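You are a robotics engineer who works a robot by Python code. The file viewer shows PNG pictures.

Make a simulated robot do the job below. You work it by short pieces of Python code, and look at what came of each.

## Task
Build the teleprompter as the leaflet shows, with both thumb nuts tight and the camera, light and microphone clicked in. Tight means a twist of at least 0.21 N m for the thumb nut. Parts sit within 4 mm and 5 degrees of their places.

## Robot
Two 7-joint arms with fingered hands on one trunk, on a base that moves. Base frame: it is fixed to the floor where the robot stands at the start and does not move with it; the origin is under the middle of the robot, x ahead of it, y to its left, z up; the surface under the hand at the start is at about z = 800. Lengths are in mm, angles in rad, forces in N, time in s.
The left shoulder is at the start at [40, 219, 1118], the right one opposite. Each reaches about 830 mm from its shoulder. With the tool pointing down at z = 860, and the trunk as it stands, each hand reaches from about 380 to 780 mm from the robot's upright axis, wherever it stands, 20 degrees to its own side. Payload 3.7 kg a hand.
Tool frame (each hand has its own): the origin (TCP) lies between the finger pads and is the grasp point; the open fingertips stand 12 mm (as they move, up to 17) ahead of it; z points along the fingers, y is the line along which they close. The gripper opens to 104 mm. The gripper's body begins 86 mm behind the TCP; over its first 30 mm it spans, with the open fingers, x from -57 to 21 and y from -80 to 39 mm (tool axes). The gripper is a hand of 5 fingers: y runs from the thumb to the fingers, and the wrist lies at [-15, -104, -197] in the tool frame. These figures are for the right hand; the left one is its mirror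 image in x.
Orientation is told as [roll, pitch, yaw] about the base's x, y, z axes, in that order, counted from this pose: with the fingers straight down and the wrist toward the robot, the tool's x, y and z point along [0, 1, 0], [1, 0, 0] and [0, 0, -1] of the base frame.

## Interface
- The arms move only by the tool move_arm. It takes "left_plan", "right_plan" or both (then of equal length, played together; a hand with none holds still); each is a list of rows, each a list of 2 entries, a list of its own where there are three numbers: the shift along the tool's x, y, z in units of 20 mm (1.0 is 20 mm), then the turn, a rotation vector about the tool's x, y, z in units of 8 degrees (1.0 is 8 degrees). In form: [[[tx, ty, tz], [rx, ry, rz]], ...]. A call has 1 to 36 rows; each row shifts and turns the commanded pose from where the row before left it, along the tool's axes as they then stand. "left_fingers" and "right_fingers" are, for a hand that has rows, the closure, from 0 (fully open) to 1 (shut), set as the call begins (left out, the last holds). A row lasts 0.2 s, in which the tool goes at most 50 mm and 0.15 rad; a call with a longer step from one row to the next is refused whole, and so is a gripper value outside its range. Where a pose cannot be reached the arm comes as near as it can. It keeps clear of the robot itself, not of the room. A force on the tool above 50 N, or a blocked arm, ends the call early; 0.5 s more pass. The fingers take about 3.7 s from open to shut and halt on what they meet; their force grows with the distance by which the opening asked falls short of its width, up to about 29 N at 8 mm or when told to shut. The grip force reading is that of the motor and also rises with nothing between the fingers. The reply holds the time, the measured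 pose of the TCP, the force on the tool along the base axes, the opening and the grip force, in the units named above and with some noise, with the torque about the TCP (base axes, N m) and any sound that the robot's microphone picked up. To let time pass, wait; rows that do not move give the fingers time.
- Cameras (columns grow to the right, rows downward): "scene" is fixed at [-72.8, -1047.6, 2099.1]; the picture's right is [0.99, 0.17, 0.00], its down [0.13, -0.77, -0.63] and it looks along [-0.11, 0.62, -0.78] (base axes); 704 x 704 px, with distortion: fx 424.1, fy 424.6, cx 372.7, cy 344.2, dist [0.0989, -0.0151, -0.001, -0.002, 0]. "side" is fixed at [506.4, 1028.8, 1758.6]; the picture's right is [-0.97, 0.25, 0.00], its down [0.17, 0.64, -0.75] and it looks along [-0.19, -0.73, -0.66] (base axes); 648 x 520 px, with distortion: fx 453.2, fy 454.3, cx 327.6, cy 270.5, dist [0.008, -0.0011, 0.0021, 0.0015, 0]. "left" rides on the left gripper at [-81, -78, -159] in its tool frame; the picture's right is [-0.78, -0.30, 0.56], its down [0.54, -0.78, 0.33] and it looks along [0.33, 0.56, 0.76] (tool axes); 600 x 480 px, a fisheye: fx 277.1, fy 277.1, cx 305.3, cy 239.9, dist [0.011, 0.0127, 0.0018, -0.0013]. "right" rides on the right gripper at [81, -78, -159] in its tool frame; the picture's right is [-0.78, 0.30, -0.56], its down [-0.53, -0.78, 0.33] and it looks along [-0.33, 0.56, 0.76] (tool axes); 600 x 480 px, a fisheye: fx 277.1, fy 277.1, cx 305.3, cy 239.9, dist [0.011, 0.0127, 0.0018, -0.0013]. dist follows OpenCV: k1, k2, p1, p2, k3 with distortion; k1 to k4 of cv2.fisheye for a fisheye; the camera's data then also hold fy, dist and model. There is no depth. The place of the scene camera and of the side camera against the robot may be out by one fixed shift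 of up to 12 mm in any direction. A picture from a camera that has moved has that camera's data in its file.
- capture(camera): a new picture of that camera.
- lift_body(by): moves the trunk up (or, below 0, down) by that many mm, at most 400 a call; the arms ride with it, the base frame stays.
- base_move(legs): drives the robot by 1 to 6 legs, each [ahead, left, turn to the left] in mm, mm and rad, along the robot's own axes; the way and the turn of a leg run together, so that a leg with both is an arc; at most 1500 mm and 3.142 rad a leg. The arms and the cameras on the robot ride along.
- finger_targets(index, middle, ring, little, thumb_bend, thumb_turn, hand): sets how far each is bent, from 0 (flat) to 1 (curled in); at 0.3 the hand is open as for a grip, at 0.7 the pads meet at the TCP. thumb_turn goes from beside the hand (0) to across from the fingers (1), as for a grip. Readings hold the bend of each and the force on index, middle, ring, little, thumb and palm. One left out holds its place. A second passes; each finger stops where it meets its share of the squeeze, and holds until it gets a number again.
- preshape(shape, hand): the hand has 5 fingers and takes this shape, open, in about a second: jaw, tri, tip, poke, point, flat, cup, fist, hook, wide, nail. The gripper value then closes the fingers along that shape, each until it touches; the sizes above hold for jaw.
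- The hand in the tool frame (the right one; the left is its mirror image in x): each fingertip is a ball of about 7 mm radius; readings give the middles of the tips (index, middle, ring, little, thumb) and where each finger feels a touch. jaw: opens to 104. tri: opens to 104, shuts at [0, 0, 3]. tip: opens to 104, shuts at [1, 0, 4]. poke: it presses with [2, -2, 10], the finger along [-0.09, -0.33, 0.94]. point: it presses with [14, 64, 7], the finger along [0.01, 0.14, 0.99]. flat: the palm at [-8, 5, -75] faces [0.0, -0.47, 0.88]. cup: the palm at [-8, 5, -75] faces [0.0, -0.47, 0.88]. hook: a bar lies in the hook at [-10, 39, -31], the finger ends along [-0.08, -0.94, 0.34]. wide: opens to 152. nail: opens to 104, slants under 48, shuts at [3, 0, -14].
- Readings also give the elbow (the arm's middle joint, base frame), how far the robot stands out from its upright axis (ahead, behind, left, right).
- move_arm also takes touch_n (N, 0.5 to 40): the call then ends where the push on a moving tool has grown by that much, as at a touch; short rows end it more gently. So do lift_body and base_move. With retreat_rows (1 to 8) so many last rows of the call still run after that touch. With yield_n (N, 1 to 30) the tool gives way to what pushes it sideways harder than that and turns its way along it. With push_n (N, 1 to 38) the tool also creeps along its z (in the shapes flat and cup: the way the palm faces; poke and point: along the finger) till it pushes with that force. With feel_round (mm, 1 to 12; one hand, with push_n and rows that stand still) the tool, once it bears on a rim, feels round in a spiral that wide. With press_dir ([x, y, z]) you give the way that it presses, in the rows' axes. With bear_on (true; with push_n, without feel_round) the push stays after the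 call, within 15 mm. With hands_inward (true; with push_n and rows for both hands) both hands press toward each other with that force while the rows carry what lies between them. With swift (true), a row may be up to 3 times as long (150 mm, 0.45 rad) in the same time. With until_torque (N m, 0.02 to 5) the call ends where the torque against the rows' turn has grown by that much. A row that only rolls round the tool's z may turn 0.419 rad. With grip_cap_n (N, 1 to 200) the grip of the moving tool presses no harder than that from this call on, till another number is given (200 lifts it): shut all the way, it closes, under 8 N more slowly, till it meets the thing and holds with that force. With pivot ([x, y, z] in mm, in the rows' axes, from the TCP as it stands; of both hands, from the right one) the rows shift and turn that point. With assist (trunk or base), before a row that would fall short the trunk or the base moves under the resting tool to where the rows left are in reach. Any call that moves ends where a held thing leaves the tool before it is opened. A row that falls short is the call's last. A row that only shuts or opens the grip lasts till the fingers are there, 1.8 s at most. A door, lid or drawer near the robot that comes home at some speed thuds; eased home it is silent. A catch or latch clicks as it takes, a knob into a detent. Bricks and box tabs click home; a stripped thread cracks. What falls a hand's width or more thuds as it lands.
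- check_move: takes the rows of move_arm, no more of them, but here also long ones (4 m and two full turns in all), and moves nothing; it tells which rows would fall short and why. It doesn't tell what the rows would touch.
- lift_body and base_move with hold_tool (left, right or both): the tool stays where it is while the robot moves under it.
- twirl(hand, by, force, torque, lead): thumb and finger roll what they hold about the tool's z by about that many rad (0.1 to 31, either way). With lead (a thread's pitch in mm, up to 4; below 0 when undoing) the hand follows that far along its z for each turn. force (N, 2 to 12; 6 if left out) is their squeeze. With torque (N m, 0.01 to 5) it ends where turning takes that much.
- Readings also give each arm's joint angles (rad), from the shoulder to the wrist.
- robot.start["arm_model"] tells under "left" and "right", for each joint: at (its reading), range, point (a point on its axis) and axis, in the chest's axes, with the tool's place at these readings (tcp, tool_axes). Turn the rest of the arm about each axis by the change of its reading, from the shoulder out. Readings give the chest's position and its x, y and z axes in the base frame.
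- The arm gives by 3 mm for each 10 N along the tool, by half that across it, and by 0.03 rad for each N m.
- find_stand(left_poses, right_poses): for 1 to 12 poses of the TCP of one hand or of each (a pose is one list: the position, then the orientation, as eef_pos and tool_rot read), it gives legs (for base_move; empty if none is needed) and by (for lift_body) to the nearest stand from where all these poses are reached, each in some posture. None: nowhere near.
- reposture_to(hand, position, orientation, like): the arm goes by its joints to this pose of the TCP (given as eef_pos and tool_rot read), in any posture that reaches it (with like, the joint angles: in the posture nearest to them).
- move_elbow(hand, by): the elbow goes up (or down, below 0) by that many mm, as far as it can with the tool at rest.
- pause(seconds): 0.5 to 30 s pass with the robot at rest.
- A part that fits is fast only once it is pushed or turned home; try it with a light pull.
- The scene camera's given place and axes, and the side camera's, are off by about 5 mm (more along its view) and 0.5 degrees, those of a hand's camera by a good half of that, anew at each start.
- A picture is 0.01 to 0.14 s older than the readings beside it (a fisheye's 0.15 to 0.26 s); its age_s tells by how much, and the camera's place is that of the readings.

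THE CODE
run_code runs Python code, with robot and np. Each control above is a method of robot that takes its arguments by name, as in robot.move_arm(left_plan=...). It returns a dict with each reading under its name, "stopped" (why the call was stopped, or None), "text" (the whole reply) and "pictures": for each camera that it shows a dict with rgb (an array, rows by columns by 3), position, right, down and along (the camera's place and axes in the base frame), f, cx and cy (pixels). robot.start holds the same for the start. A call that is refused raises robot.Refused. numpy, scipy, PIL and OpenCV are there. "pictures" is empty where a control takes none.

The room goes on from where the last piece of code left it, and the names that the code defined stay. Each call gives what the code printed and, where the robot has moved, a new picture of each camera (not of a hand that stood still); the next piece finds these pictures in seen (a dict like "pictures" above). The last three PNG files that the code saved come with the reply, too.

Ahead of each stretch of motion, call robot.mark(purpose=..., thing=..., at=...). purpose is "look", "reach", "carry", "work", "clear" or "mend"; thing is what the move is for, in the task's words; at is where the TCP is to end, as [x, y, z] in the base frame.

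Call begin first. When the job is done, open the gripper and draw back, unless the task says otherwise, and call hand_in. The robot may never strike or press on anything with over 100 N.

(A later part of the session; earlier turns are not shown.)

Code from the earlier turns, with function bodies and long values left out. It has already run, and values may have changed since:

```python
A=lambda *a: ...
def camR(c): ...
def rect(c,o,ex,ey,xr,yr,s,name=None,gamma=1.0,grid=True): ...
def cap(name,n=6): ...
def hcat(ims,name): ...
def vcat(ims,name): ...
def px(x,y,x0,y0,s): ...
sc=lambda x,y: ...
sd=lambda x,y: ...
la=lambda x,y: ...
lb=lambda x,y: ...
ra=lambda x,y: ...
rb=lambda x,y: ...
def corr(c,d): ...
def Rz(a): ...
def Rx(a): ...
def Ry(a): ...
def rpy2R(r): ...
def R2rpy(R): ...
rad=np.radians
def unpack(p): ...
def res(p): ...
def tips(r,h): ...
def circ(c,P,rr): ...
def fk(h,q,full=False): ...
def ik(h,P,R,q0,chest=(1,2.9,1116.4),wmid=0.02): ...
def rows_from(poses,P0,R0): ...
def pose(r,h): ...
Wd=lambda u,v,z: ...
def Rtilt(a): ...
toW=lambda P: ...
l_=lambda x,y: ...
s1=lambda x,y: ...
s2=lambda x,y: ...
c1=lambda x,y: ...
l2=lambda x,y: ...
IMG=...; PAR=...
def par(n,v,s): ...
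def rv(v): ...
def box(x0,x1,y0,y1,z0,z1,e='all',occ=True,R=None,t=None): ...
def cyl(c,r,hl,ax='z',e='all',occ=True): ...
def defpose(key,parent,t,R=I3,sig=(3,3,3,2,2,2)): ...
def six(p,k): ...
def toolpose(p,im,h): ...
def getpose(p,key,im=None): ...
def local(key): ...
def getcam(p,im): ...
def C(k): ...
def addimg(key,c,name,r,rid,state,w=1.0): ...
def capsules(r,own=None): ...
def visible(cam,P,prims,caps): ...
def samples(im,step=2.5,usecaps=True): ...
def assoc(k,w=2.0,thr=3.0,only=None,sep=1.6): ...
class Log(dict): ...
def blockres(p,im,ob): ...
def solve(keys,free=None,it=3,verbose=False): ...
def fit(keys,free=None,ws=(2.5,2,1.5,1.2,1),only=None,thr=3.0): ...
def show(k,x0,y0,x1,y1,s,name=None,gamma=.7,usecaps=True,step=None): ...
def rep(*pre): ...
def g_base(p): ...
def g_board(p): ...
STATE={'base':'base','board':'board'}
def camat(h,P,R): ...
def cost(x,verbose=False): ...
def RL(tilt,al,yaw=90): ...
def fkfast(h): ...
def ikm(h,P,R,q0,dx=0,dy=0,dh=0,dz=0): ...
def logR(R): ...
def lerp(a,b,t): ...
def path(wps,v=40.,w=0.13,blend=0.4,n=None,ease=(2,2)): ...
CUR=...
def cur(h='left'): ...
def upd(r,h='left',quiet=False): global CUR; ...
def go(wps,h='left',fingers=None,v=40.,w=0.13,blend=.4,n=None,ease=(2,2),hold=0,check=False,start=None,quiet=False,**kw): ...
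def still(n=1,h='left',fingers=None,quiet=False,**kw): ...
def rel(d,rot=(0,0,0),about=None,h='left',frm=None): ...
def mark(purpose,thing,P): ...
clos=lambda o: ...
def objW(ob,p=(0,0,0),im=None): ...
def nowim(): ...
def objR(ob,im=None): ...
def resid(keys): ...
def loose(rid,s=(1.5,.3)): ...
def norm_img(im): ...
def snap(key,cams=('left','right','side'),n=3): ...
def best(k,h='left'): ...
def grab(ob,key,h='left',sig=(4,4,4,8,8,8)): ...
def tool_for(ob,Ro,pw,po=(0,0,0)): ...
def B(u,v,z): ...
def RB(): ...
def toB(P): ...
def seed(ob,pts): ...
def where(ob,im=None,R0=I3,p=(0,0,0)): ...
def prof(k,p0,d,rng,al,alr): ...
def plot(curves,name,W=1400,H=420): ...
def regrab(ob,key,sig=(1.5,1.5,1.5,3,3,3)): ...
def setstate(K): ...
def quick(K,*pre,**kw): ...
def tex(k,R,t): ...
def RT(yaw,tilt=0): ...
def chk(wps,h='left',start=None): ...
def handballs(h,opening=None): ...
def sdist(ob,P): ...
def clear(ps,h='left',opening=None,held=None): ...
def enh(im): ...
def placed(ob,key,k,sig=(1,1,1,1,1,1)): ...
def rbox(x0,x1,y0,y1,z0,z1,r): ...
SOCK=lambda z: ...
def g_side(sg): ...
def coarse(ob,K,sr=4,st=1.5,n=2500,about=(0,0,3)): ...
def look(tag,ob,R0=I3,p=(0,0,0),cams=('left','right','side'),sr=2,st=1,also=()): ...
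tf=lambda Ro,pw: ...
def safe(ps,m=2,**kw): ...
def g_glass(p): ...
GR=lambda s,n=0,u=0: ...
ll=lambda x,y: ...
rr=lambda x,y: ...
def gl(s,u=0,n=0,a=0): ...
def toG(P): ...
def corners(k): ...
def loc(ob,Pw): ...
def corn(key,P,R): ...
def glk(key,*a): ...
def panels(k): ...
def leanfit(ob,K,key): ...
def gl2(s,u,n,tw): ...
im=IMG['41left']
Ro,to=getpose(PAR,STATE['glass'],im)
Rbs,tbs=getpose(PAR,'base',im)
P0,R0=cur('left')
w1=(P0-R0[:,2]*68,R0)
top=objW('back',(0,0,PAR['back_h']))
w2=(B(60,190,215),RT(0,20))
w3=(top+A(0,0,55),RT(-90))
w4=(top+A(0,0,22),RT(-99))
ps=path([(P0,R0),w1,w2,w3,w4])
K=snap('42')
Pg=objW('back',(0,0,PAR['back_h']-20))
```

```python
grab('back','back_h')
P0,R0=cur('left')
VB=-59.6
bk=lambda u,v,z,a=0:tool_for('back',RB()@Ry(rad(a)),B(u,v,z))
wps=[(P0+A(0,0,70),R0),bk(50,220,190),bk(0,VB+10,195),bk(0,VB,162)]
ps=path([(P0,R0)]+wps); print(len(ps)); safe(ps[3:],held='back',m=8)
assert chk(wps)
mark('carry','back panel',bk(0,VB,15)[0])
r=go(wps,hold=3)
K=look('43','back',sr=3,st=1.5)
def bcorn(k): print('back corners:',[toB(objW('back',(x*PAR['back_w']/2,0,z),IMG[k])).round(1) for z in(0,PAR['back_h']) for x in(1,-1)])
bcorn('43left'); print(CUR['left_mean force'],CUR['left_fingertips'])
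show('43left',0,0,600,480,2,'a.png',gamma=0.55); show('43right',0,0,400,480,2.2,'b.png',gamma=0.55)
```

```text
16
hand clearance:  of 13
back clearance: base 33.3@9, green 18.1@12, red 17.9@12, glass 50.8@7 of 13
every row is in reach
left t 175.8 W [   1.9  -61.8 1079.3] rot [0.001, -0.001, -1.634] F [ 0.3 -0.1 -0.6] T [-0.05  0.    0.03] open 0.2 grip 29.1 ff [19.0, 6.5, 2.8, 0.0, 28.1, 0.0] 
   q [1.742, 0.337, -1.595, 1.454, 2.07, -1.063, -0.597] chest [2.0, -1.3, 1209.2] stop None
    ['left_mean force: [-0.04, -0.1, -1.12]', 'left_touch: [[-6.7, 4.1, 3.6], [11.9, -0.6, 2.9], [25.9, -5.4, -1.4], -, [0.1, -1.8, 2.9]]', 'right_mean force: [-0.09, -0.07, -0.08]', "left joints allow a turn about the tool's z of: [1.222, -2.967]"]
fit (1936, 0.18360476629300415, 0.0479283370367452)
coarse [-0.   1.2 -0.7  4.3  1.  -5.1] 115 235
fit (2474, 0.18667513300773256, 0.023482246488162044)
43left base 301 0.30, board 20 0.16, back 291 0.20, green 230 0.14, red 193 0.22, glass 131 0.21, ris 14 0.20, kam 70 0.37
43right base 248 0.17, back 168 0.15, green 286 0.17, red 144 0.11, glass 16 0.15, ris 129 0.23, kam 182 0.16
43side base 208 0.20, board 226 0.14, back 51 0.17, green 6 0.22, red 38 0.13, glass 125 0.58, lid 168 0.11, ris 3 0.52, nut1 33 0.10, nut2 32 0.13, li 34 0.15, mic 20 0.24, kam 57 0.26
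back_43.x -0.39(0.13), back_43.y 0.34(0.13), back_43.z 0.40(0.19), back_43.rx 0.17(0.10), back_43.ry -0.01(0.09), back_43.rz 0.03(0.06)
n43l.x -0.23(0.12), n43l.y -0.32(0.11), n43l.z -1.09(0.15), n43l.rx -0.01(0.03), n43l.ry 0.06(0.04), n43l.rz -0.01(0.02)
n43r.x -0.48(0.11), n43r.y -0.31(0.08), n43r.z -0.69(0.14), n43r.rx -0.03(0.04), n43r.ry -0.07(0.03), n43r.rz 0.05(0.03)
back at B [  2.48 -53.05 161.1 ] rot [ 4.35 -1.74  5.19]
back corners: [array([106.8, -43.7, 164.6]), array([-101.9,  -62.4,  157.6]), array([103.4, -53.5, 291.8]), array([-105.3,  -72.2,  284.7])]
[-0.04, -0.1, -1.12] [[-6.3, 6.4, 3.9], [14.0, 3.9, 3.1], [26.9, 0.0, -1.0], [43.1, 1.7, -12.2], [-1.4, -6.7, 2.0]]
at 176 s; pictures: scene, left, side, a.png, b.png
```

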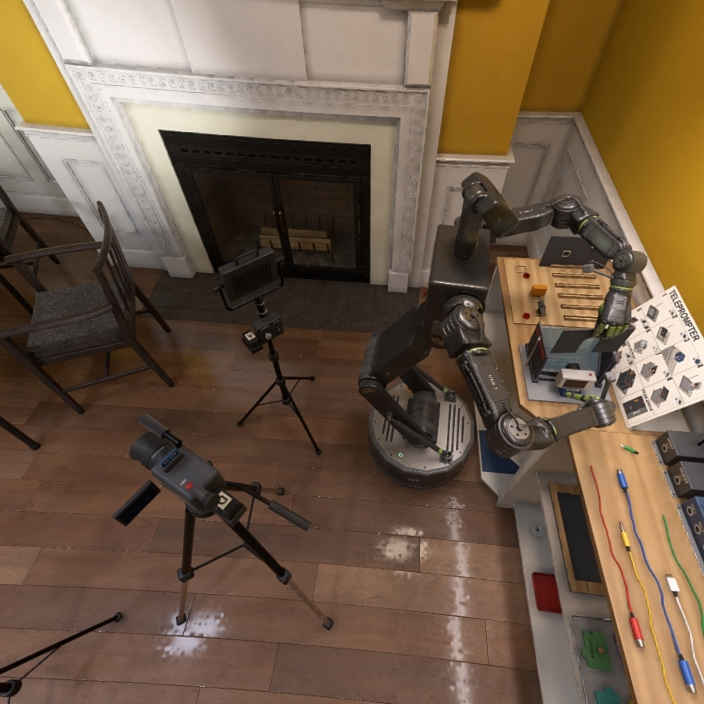

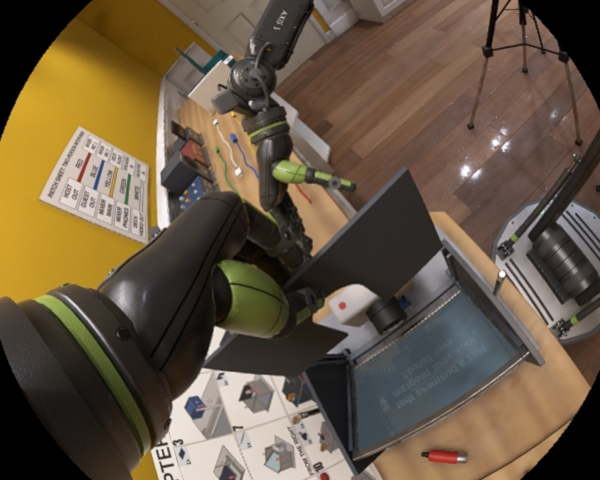

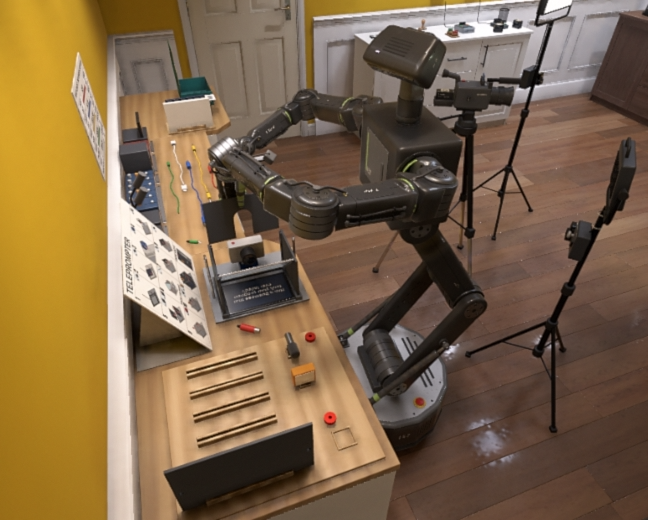

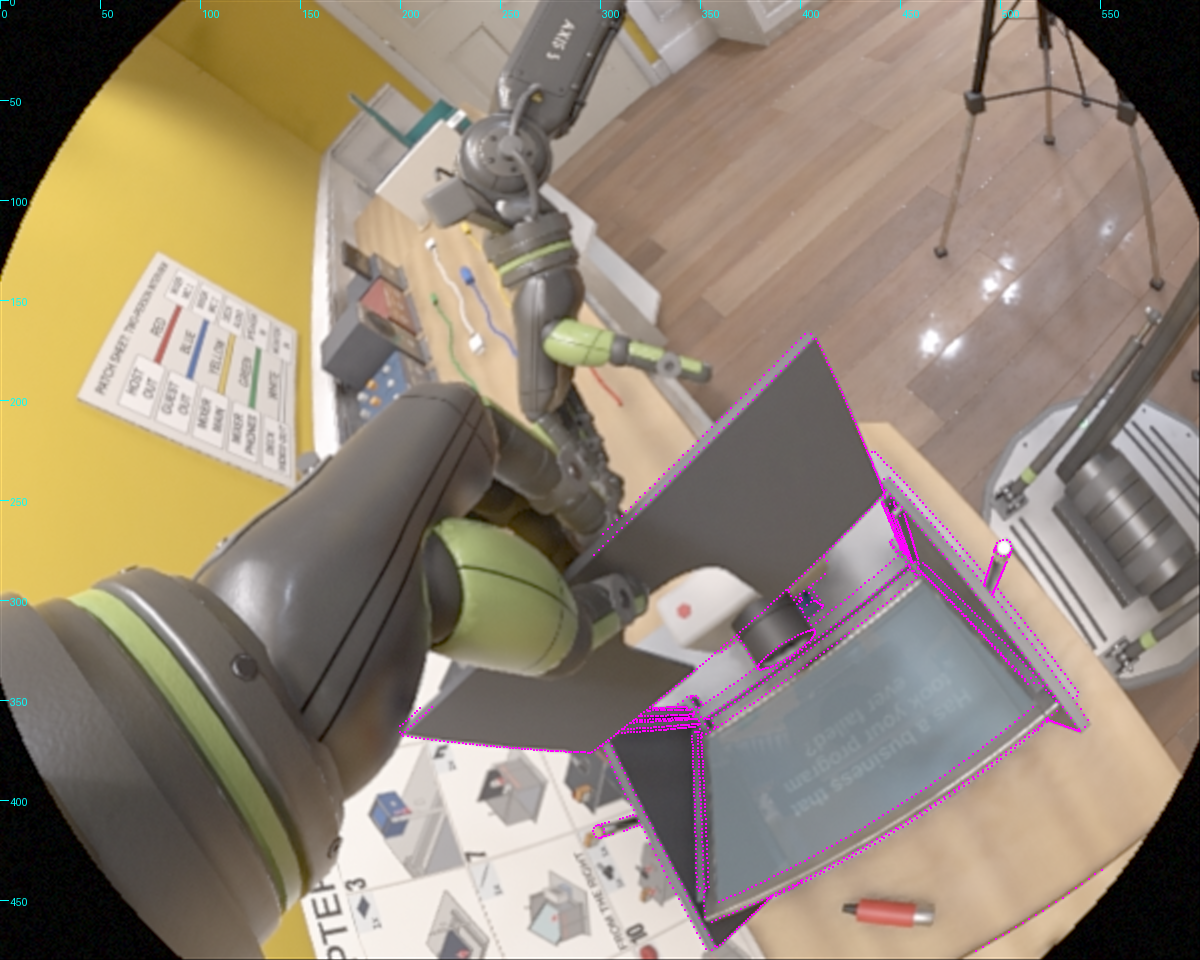

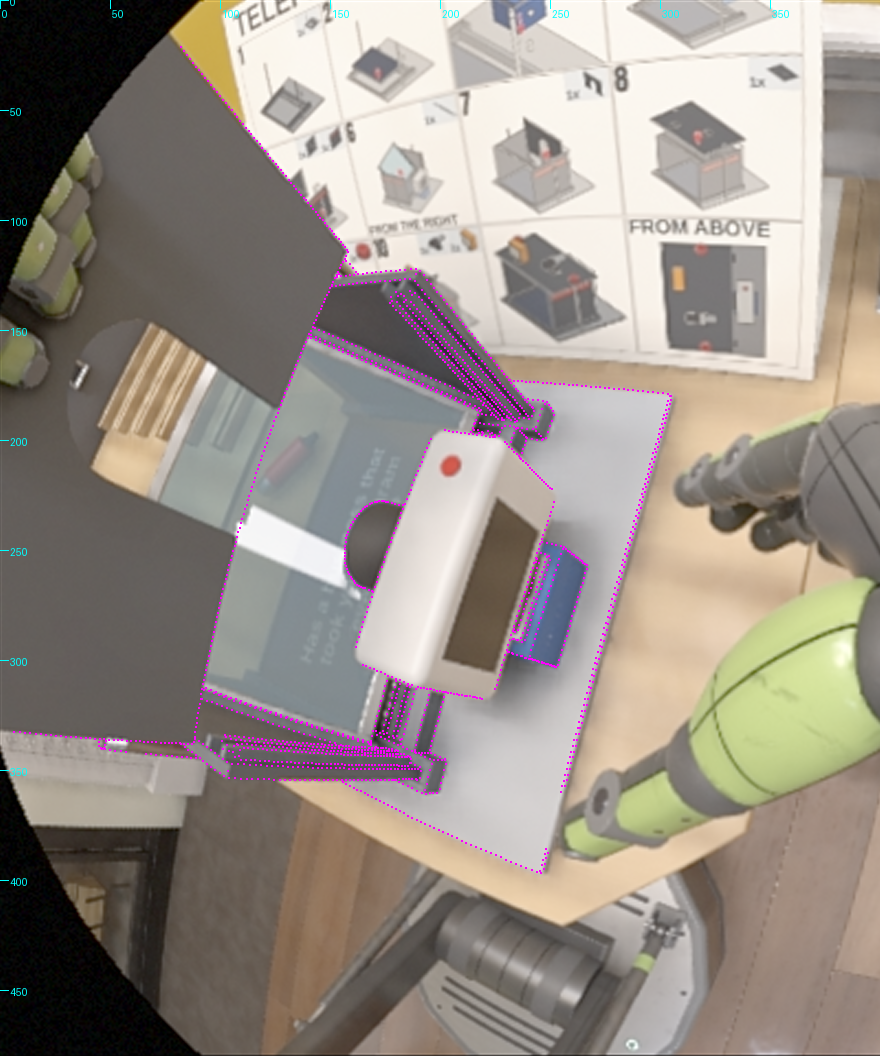

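```python
w=bk(1.5,VB,152,-2)
r=go([w],v=8,w=0.04,ease=(1,1),start=best('43left'),hold=2)
K=look('44','back',sr=1,st=0.7); bcorn('44left'); print(CUR['left_mean force'],CUR['left_fingertips'])
show('44left',180,140,560,480,2.8,'a.png',gamma=0.5); show('44right',40,60,260,380,3.2,'b.png',gamma=0.5)
```

```text
left t 177.1 W [  -0.8  -61.7 1071.1] rot [0.019, -0.07, -1.724] F [-0.2  0.2 -1.6] T [ 0.03 -0.01  0.03] open 0.2 grip 28.9 ff [17.2, 6.9, 2.3, 0.0, 26.4, 0.0] 
   q [1.672, 0.368, -1.546, 1.463, 2.096, -1.059, -0.733] chest [1.9, -1.3, 1209.2] stop None
    ['left_mean force: [-0.13, -0.39, -0.96]', 'left_touch: [[-5.1, 3.7, 3.6], [10.0, -0.9, 3.0], [24.9, -3.8, -1.8], -, [-0.5, -2.5, 3.1]]', 'right_mean force: [-0.02, -0.23, -0.29]', "left joints allow a turn about the tool's z of: [1.396, -3.84]"]
fit (2071, 0.17404605669253342, 0.11612485120654197)
coarse [ 0.1  0.2 -0.1 -0.3 -0.9 -0.6] 231 252
fit (2585, 0.16127358277066586, 0.043353272439578504)
44left base 370 0.26, back 300 0.13, green 276 0.15, red 156 0.26, glass 170 0.23, ris 15 0.29, kam 117 0.28
44right base 238 0.16, back 169 0.10, green 264 0.13, red 135 0.11, glass 16 0.16, ris 128 0.21, kam 184 0.17
44side base 201 0.19, board 226 0.15, back 47 0.12, green 6 0.18, red 34 0.12, glass 124 0.58, lid 167 0.11, ris 3 0.45, nut1 33 0.10, nut2 32 0.14, li 34 0.16, mic 19 0.27, kam 50 0.23
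back_44.x 0.41(0.11), back_44.y -0.61(0.12), back_44.z 0.40(0.17), back_44.rx 0.27(0.09), back_44.ry 0.08(0.08), back_44.rz -0.12(0.06)
n44l.x -0.11(0.12), n44l.y -0.73(0.11), n44l.z 0.36(0.14), n44l.rx -0.01(0.03), n44l.ry 0.02(0.04), n44l.rz 0.07(0.02)
n44r.x -0.25(0.11), n44r.y -0.12(0.08), n44r.z -0.72(0.14), n44r.rx -0.05(0.04), n44r.ry -0.06(0.03), n44r.rz 0.08(0.03)
back at B [ -0.86 -59.51 152.64] rot [ 0.34 -1.08  0.78]
back corners: [array([103.9, -58.1, 154.6]), array([-105.7,  -60.9,  150.7]), array([101.5, -58.9, 282.2]), array([-108.1,  -61.7,  278.2])]
[-0.13, -0.39, -0.96] [[-5.2, 7.3, 4.0], [11.9, 5.1, 4.3], [27.7, 0.8, -0.4], [43.1, 1.7, -12.2], [-1.6, -6.7, 2.1]]
at 177 s; pictures: scene, left, side, a.png, b.png
```

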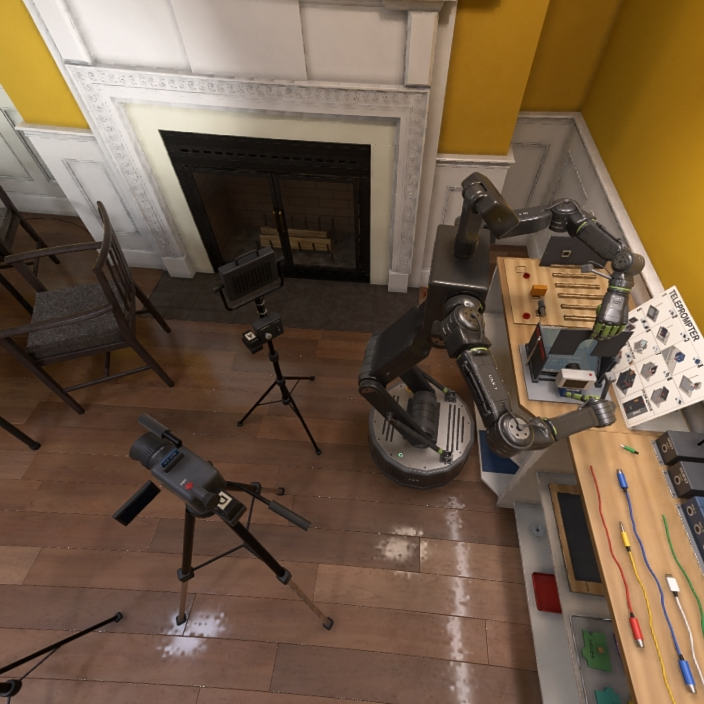

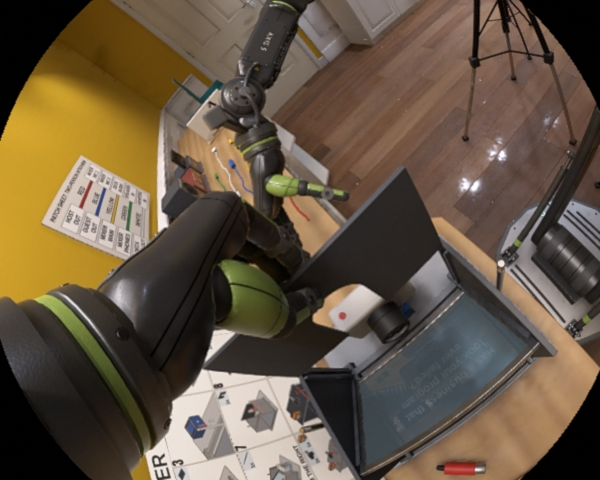

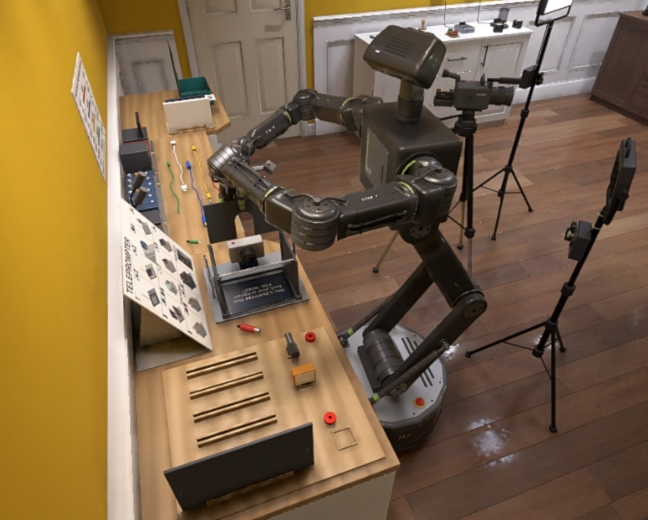

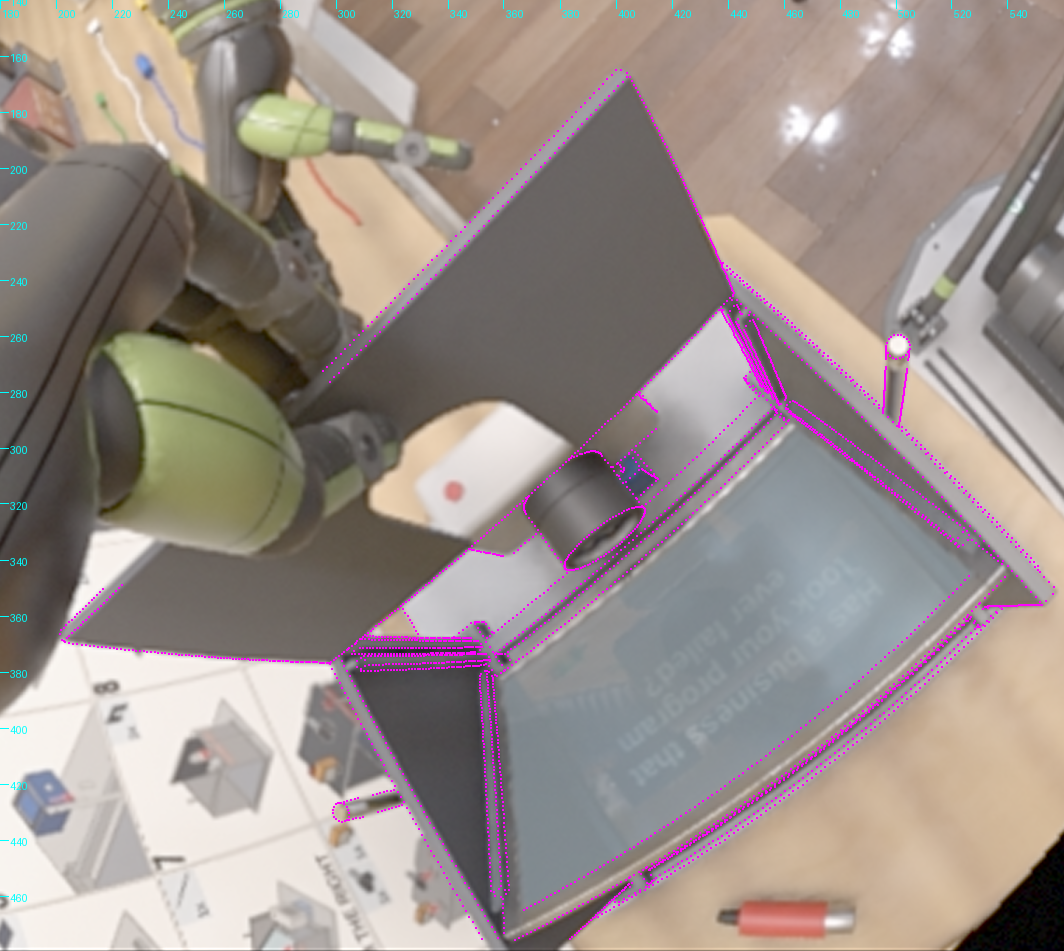

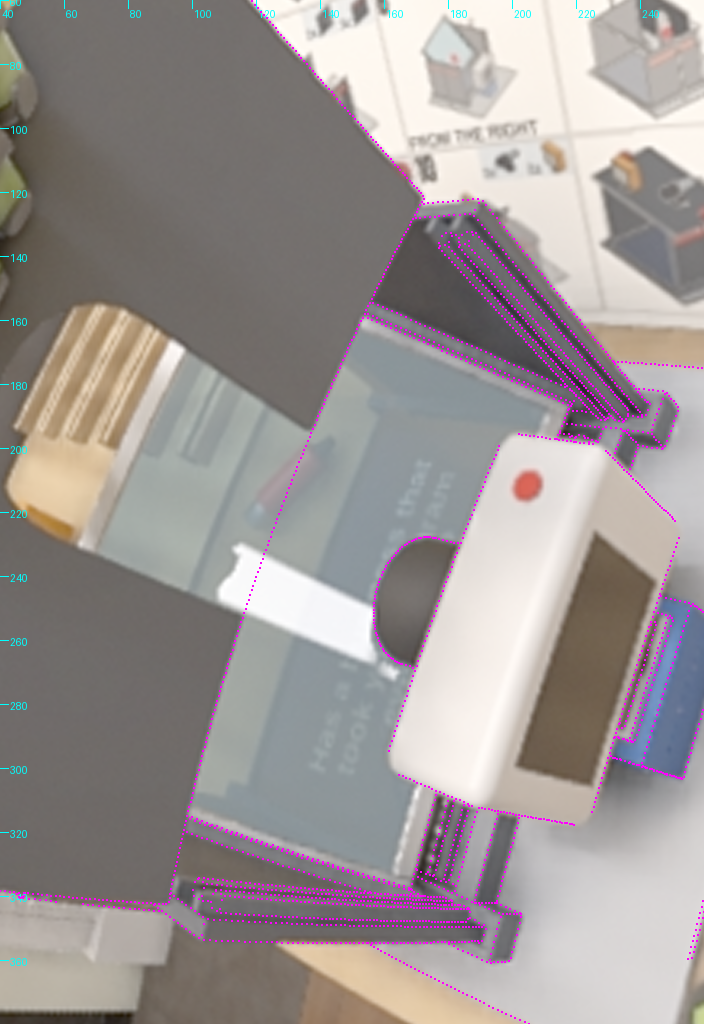

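```python
wps=[bk(2.2,VB,150.5,-2.5),bk(2.2,VB,144,-2.5),bk(-1.8,VB,141.5,-2.5),bk(-1.8,VB,137,-1.5),bk(0,VB,122,0)]
r=go(wps,v=3,w=0.012,blend=0.3,ease=(1,1),start=best('44left'),hold=2,touch_n=3)
if r['stopped']: r=robot.pause(seconds=0.5); upd(r,'left')
K=look('45','back',sr=1,st=0.7)
leanfit('red',K,'red7'); leanfit('green',K,'green7'); quick(K,'green7','red7','back_45',ws=(1.5,1,1))
panels('45left'); bcorn('45left'); print(CUR['left_mean force'],CUR['left_fingertips'])
show('45left',180,140,560,480,2.8,'a.png',gamma=0.5); show('45right',40,60,260,380,3.2,'b.png',gamma=0.5)
```

```text
left t 180.5 W [   1.7  -61.7 1042.2] rot [-0.002, -0.079, -1.737] F [ 0.3  0.2 -0.5] T [-0.04 -0.01  0.03] open 0.2 grip 29.1 ff [17.8, 7.2, 2.5, 0.0, 27.6, 0.0] 
   q [1.627, 0.361, -1.574, 1.433, 2.114, -1.04, -0.796] chest [3.9, -2.6, 1207.0] stop None
    ['left_mean force: [-0.21, -0.74, -0.96]', 'left_touch: [[-6.0, 4.3, 3.4], [10.0, -1.2, 2.8], [25.4, -3.9, -1.3], -, [1.2, -1.8, 2.0]]', 'right_mean force: [-0.55, -0.54, 0.04]', "left joints allow a turn about the tool's z of: [1.396, -3.84]"]
fit (2141, 0.18934236959762102, 0.03977438447034171)
coarse [ 0.  -0.2 -0.2 -0.   0.2  0.1] 249 252
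fit (2644, 0.1886459544706065, 0.041671059991667224)
45left base 383 0.16, back 304 0.19, green 298 0.16, red 233 0.38, glass 150 0.23, ris 19 0.20, kam 98 0.33
45right base 245 0.17, back 159 0.11, green 239 0.22, red 129 0.25, glass 16 0.17, lid 5 0.06, ris 128 0.21, kam 183 0.16
45side base 202 0.18, board 227 0.15, back 55 0.07, green 6 0.26, red 26 0.12, glass 129 0.59, lid 169 0.11, ris 3 0.53, nut1 33 0.12, nut2 32 0.13, li 34 0.15, mic 19 0.23, kam 43 0.24
back_45.x 0.11(0.14), back_45.y 0.71(0.13), back_45.z -0.39(0.17), back_45.rx -0.48(0.10), back_45.ry -0.04(0.09), back_45.rz 0.11(0.06)
n45l.x 0.21(0.11), n45l.y 0.19(0.09), n45l.z -0.65(0.13), n45l.rx -0.02(0.03), n45l.ry 0.02(0.04), n45l.rz 0.06(0.02)
n45r.x -0.30(0.09), n45r.y -0.00(0.09), n45r.z -0.86(0.14), n45r.rx -0.08(0.04), n45r.ry -0.04(0.03), n45r.rz 0.07(0.02)
back at B [  0.24 -59.7  122.59] rot [-0.36  0.25 -0.2 ]
red [np.float64(0.82), np.float64(0.8), np.float64(0.64), np.float64(0.57), np.float64(0.59), np.float64(0.59), np.float64(0.56), np.float64(0.55)] 0.0
green [np.float64(1.01), np.float64(0.89), np.float64(0.84), np.float64(0.83), np.float64(0.85), np.float64(0.8), np.float64(0.8), np.float64(0.79)] 0.0
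fit (2710, 0.15326229869767533, 0.06918790801660925)
45left base 381 0.22, back 307 0.14, green 297 0.14, red 249 0.11, glass 151 0.26, ris 18 0.16, kam 99 0.35
45right base 247 0.17, back 159 0.09, green 243 0.12, red 139 0.12, glass 16 0.20, lid 5 0.07, ris 127 0.20, kam 184 0.18
45side base 203 0.18, board 227 0.15, back 55 0.08, green 6 0.20, red 27 0.24, glass 124 0.59, lid 169 0.11, ris 3 0.53, nut1 33 0.12, nut2 32 0.13, li 34 0.15, mic 19 0.23, kam 43 0.24
green7.x -0.11(0.20), green7.y -0.15(0.21), green7.z 0.04(0.22), green7.rx -0.05(0.10), green7.ry -0.18(0.11), green7.rz 0.07(0.10)
red7.x 0.07(0.19), red7.y 0.65(0.24), red7.z -0.32(0.24), red7.rx -0.09(0.11), red7.ry -0.37(0.09), red7.rz -0.06(0.07)
back_45.x 0.18(0.13), back_45.y 0.84(0.13), back_45.z 0.14(0.18), back_45.rx -0.39(0.09), back_45.ry -0.10(0.09), back_45.rz 0.17(0.06)
n45l.x -0.05(0.12), n45l.y 0.25(0.09), n45l.z 0.12(0.15), n45l.rx -0.01(0.03), n45l.ry 0.02(0.04), n45l.rz 0.04(0.02)
n45r.x -0.38(0.09), n45r.y -0.27(0.09), n45r.z -0.59(0.15), n45r.rx -0.06(0.04), n45r.ry -0.05(0.03), n45r.rz 0.05(0.02)
green [array([109. ,  89.4,  -0.3]), array([109. , -72. ,  -0.4]), array([108.4,  89.3, 144.3]), array([108.4, -72. , 144.2])]
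red [array([-109.1,   90.6,   -0.3]), array([-108.9,  -70.7,   -0.5]), array([-109.7,   90.4,  144.3]), array([-109.5,  -70.9,  144.1])]
back corners: [array([104.8, -60.3, 122.3]), array([-104.8,  -59.3,  123.3]), array([105.4, -59.7, 249.9]), array([-104.2,  -58.7,  250.9])]
[-0.21, -0.74, -0.96] [[-5.2, 7.3, 4.0], [11.9, 5.1, 4.3], [27.7, 0.8, -0.4], [43.1, 1.7, -12.2], [-1.6, -6.7, 2.1]]
at 181 s; pictures: scene, left, side, a.png, b.png
```

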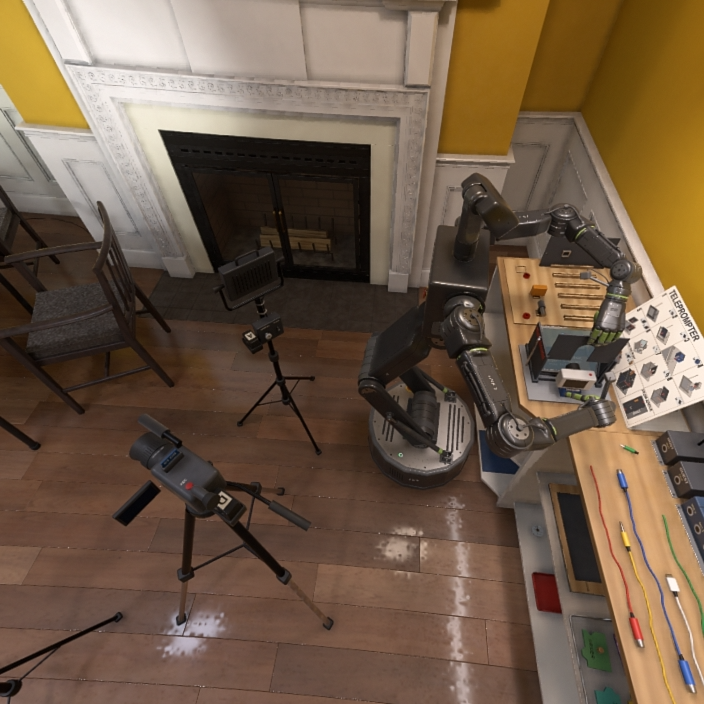

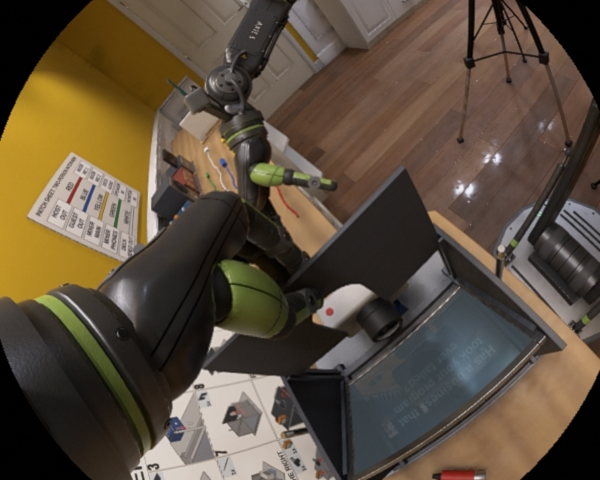

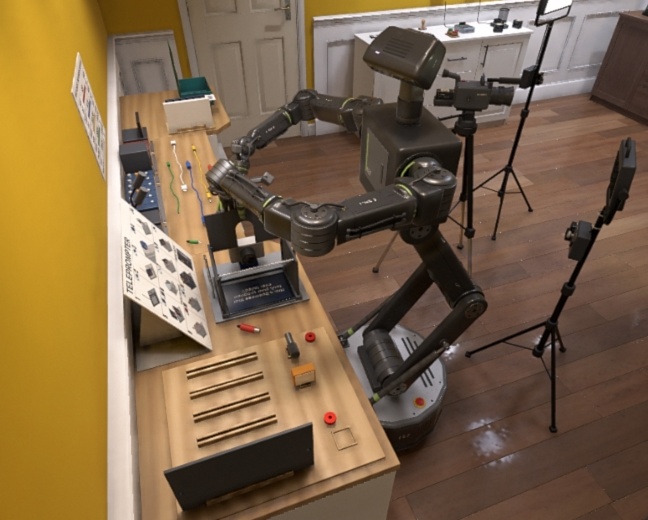

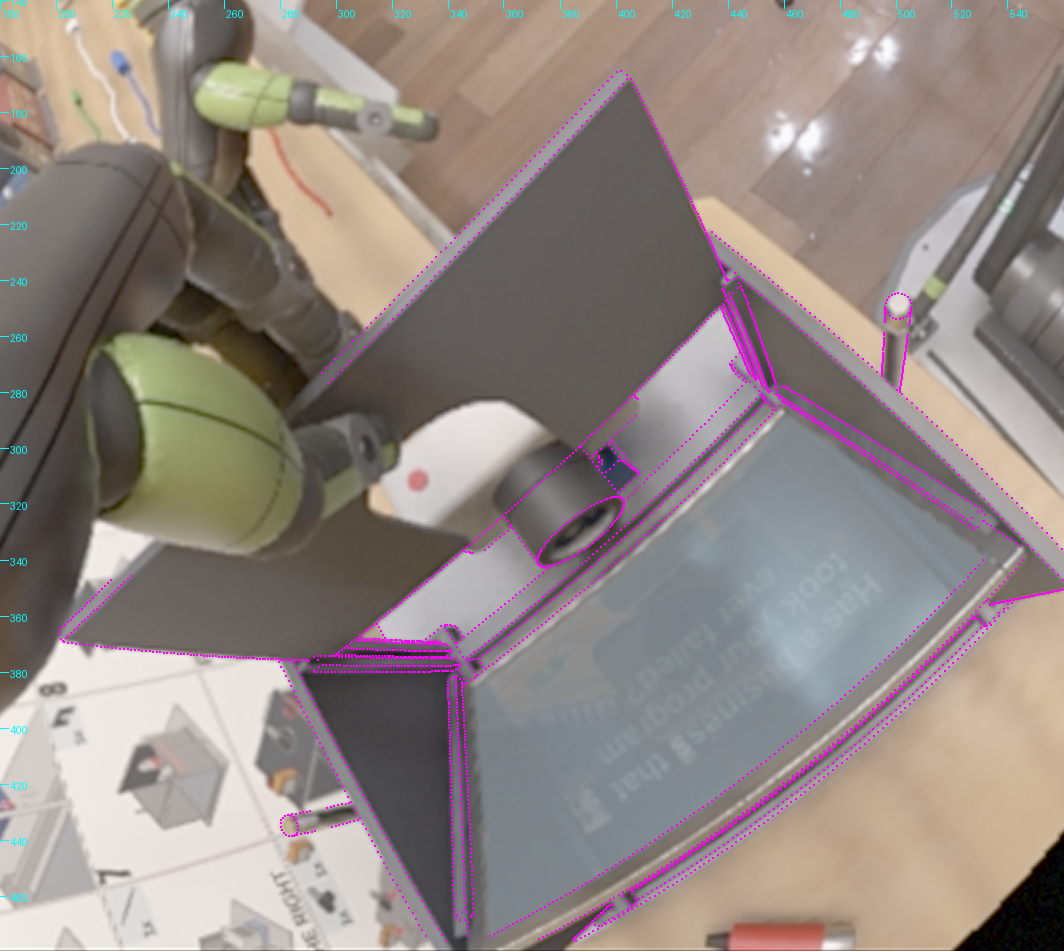

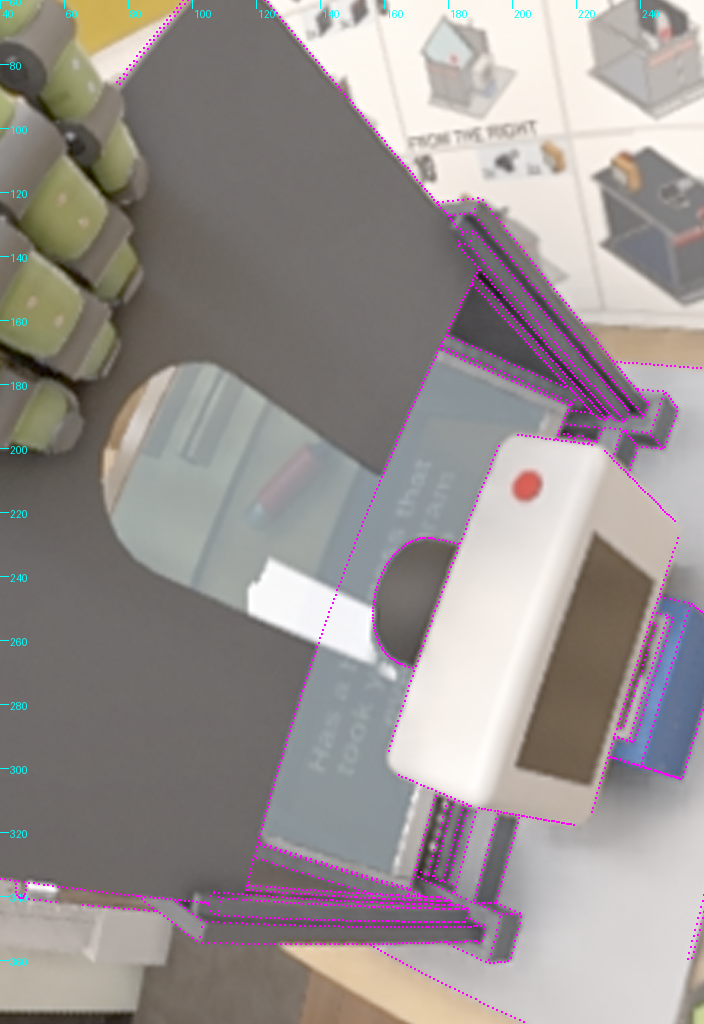

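```python
wps=[bk(0,VB,100,0),bk(0,VB,12,0)]
ps=path([cur('left')]+wps,v=5); clear(ps,opening=16)
r=go(wps,v=5,w=0.012,blend=0.3,ease=(1,3),start=best('45left'),touch_n=4)
r=robot.pause(seconds=0.5); upd(r,'left')
K=look('46','back',sr=1,st=0.7)
leanfit('red',K,'red8'); leanfit('green',K,'green8'); quick(K,'green8','red8','back_46',ws=(1.5,1,1))
panels('46left'); bcorn('46left'); print(CUR['left_mean force'],CUR['left_fingertips'])
show('46left',180,100,600,480,2.5,'a.png',gamma=0.5); show('46right',20,80,280,380,3.4,'b.png',gamma=0.5)
```

```text
hand clearance: back -39.0@15, green 59.6@23, glass 59.2@24, kam 7.3@24 of 25
left t 186.0 W [  1.2 -60.3 934.8] rot [0.007, -0.075, -1.734] F [ 0.1 -0.5  0.6] T [-0.06 -0.01  0.08] open 0.2 grip 28.6 ff [18.7, 7.2, 2.4, 0.1, 27.1, 0.1] 
   q [1.428, 0.347, -1.628, 1.4, 1.995, -0.911, -0.894] chest [3.3, -1.0, 1209.0] stop stopped in row 25 (left hand): the force on the tool changed by as much as was asked; the commanded pose now lies on the row's line, as far along as the tool got
    ['left_touch: [[-5.8, 4.2, 4.0], [9.7, -0.8, 3.3], [24.3, -4.4, -0.6], -, [1.4, -2.1, 3.3]]', "left joints allow a turn about the tool's z of: [2.094, -0.524]", "stopped in row 25 (left hand): the force on the tool changed by as much as was asked; the commanded pose now lies on the row's line, as far along as the tool got"]
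left t 186.5 W [  1.2 -60.1 934.9] rot [0.007, -0.078, -1.734] F [0.3 0.8 0.8] T [-0.06 -0.05  0.06] open 0.2 grip 29.0 ff [18.7, 7.1, 2.3, 0.1, 27.2, 0.1] 
   q [1.428, 0.349, -1.628, 1.401, 1.995, -0.909, -0.894] chest [3.5, -1.1, 1209.0] stop None
    ['left_mean force: [0.03, -0.89, 0.42]', 'left_touch: [[-5.6, 4.4, 3.7], [10.7, 0.0, 3.2], [25.0, -3.6, 0.1], -, [1.4, -2.0, 3.5]]', 'right_mean force: [0.17, 0.24, 0.59]']
fit (2272, 0.23930221747032804, 0.02329815880963084)
coarse [-0.1 -0.3 -0.2 -0.   0.2 -0.3] 120 123
fit (2594, 0.23454830018992395, 0.4703592602411782)
46left base 224 0.33, back 179 0.15, green 308 0.21, red 343 0.29, glass 265 0.30, kam 60 0.26
46right base 218 0.18, board 57 0.08, back 112 0.29, green 235 0.19, red 267 0.33, glass 28 0.08, lid 4 0.09, ris 129 0.24, nut2 7 0.23, li 14 0.14, kam 143 0.24
46side base 187 0.20, board 228 0.14, back 1 0.65, red 6 0.32, glass 113 0.53, lid 169 0.10, nut1 33 0.11, nut2 32 0.14, li 34 0.14, mic 19 0.24, kam 20 0.39
back_46.x -1.46(0.35), back_46.y 0.39(0.32), back_46.z 0.50(0.24), back_46.rx 0.05(0.15), back_46.ry -0.44(0.15), back_46.rz 0.26(0.10)
n46l.x -0.08(0.05), n46l.y 0.04(0.04), n46l.z 0.05(0.07), n46l.rx 0.08(0.03), n46l.ry -0.03(0.04), n46l.rz 0.05(0.02)
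n46r.x -0.39(0.08), n46r.y -0.31(0.07), n46r.z -0.75(0.13), n46r.rx -0.04(0.02), n46r.ry -0.07(0.03), n46r.rz 0.06(0.02)
back at B [ -0.2  -59.61  15.69] rot [-0.19 -0.17 -0.08]
red [np.float64(0.8), np.float64(0.74), np.float64(0.53), np.float64(0.42), np.float64(0.47), np.float64(0.53), np.float64(0.5), np.float64(0.48)] 0.0
green [np.float64(1.04), np.float64(0.93), np.float64(0.79), np.float64(0.77), np.float64(0.82), np.float64(0.83), np.float64(0.8), np.float64(0.75)] 0.0
fit (2559, 0.1763744561078525, 0.5778655518669068)
46left base 236 0.34, back 177 0.17, green 296 0.18, red 350 0.16, glass 266 0.25, kam 63 0.22
46right base 221 0.18, board 57 0.07, back 108 0.28, green 236 0.11, red 222 0.10, glass 27 0.09, lid 3 0.00, ris 129 0.26, nut2 6 0.20, li 14 0.14, kam 143 0.23
46side base 188 0.20, board 228 0.14, red 5 0.16, glass 115 0.53, lid 169 0.10, nut1 33 0.11, nut2 32 0.14, li 34 0.14, mic 19 0.24, kam 20 0.39
green8.x 0.00(0.23), green8.y -0.20(0.25), green8.z -0.32(0.19), green8.rx -0.08(0.10), green8.ry -0.04(0.12), green8.rz 0.11(0.11)
red8.x 0.05(0.20), red8.y 0.39(0.20), red8.z -0.24(0.18), red8.rx -0.04(0.11), red8.ry -0.04(0.09), red8.rz -0.11(0.06)
back_46.x -2.34(0.33), back_46.y 0.57(0.34), back_46.z 0.42(0.23), back_46.rx 0.04(0.17), back_46.ry -0.50(0.14), back_46.rz 0.32(0.10)
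n46l.x 0.37(0.06), n46l.y 0.03(0.04), n46l.z -0.20(0.09), n46l.rx 0.07(0.03), n46l.ry 0.01(0.04), n46l.rz 0.07(0.02)
n46r.x -0.26(0.08), n46r.y -0.26(0.08), n46r.z -0.79(0.13), n46r.rx -0.05(0.02), n46r.ry -0.04(0.03), n46r.rz 0.06(0.02)
green [array([109. ,  89.3,  -0.7]), array([109.1, -72. ,  -0.7]), array([108.8,  89.4, 143.9]), array([108.9, -72. , 143.9])]
red [array([-109. ,   90.3,   -0.1]), array([-109. ,  -71. ,   -0.4]), array([-108.8,   90.1,  144.4]), array([-108.8,  -71.3,  144.1])]
back corners: [array([104.1, -59.8,  15.6]), array([-105.6,  -59.4,   15.4]), array([104. , -59.4, 143.2]), array([-105.7,  -59. ,  143. ])]
[0.03, -0.89, 0.42] [[-5.2, 7.3, 4.0], [11.9, 5.1, 4.3], [27.7, 0.8, -0.4], [43.1, 1.7, -12.2], [-0.1, -7.3, 2.5]]
at 186 s; pictures: scene, left, side, a.png, b.png
```

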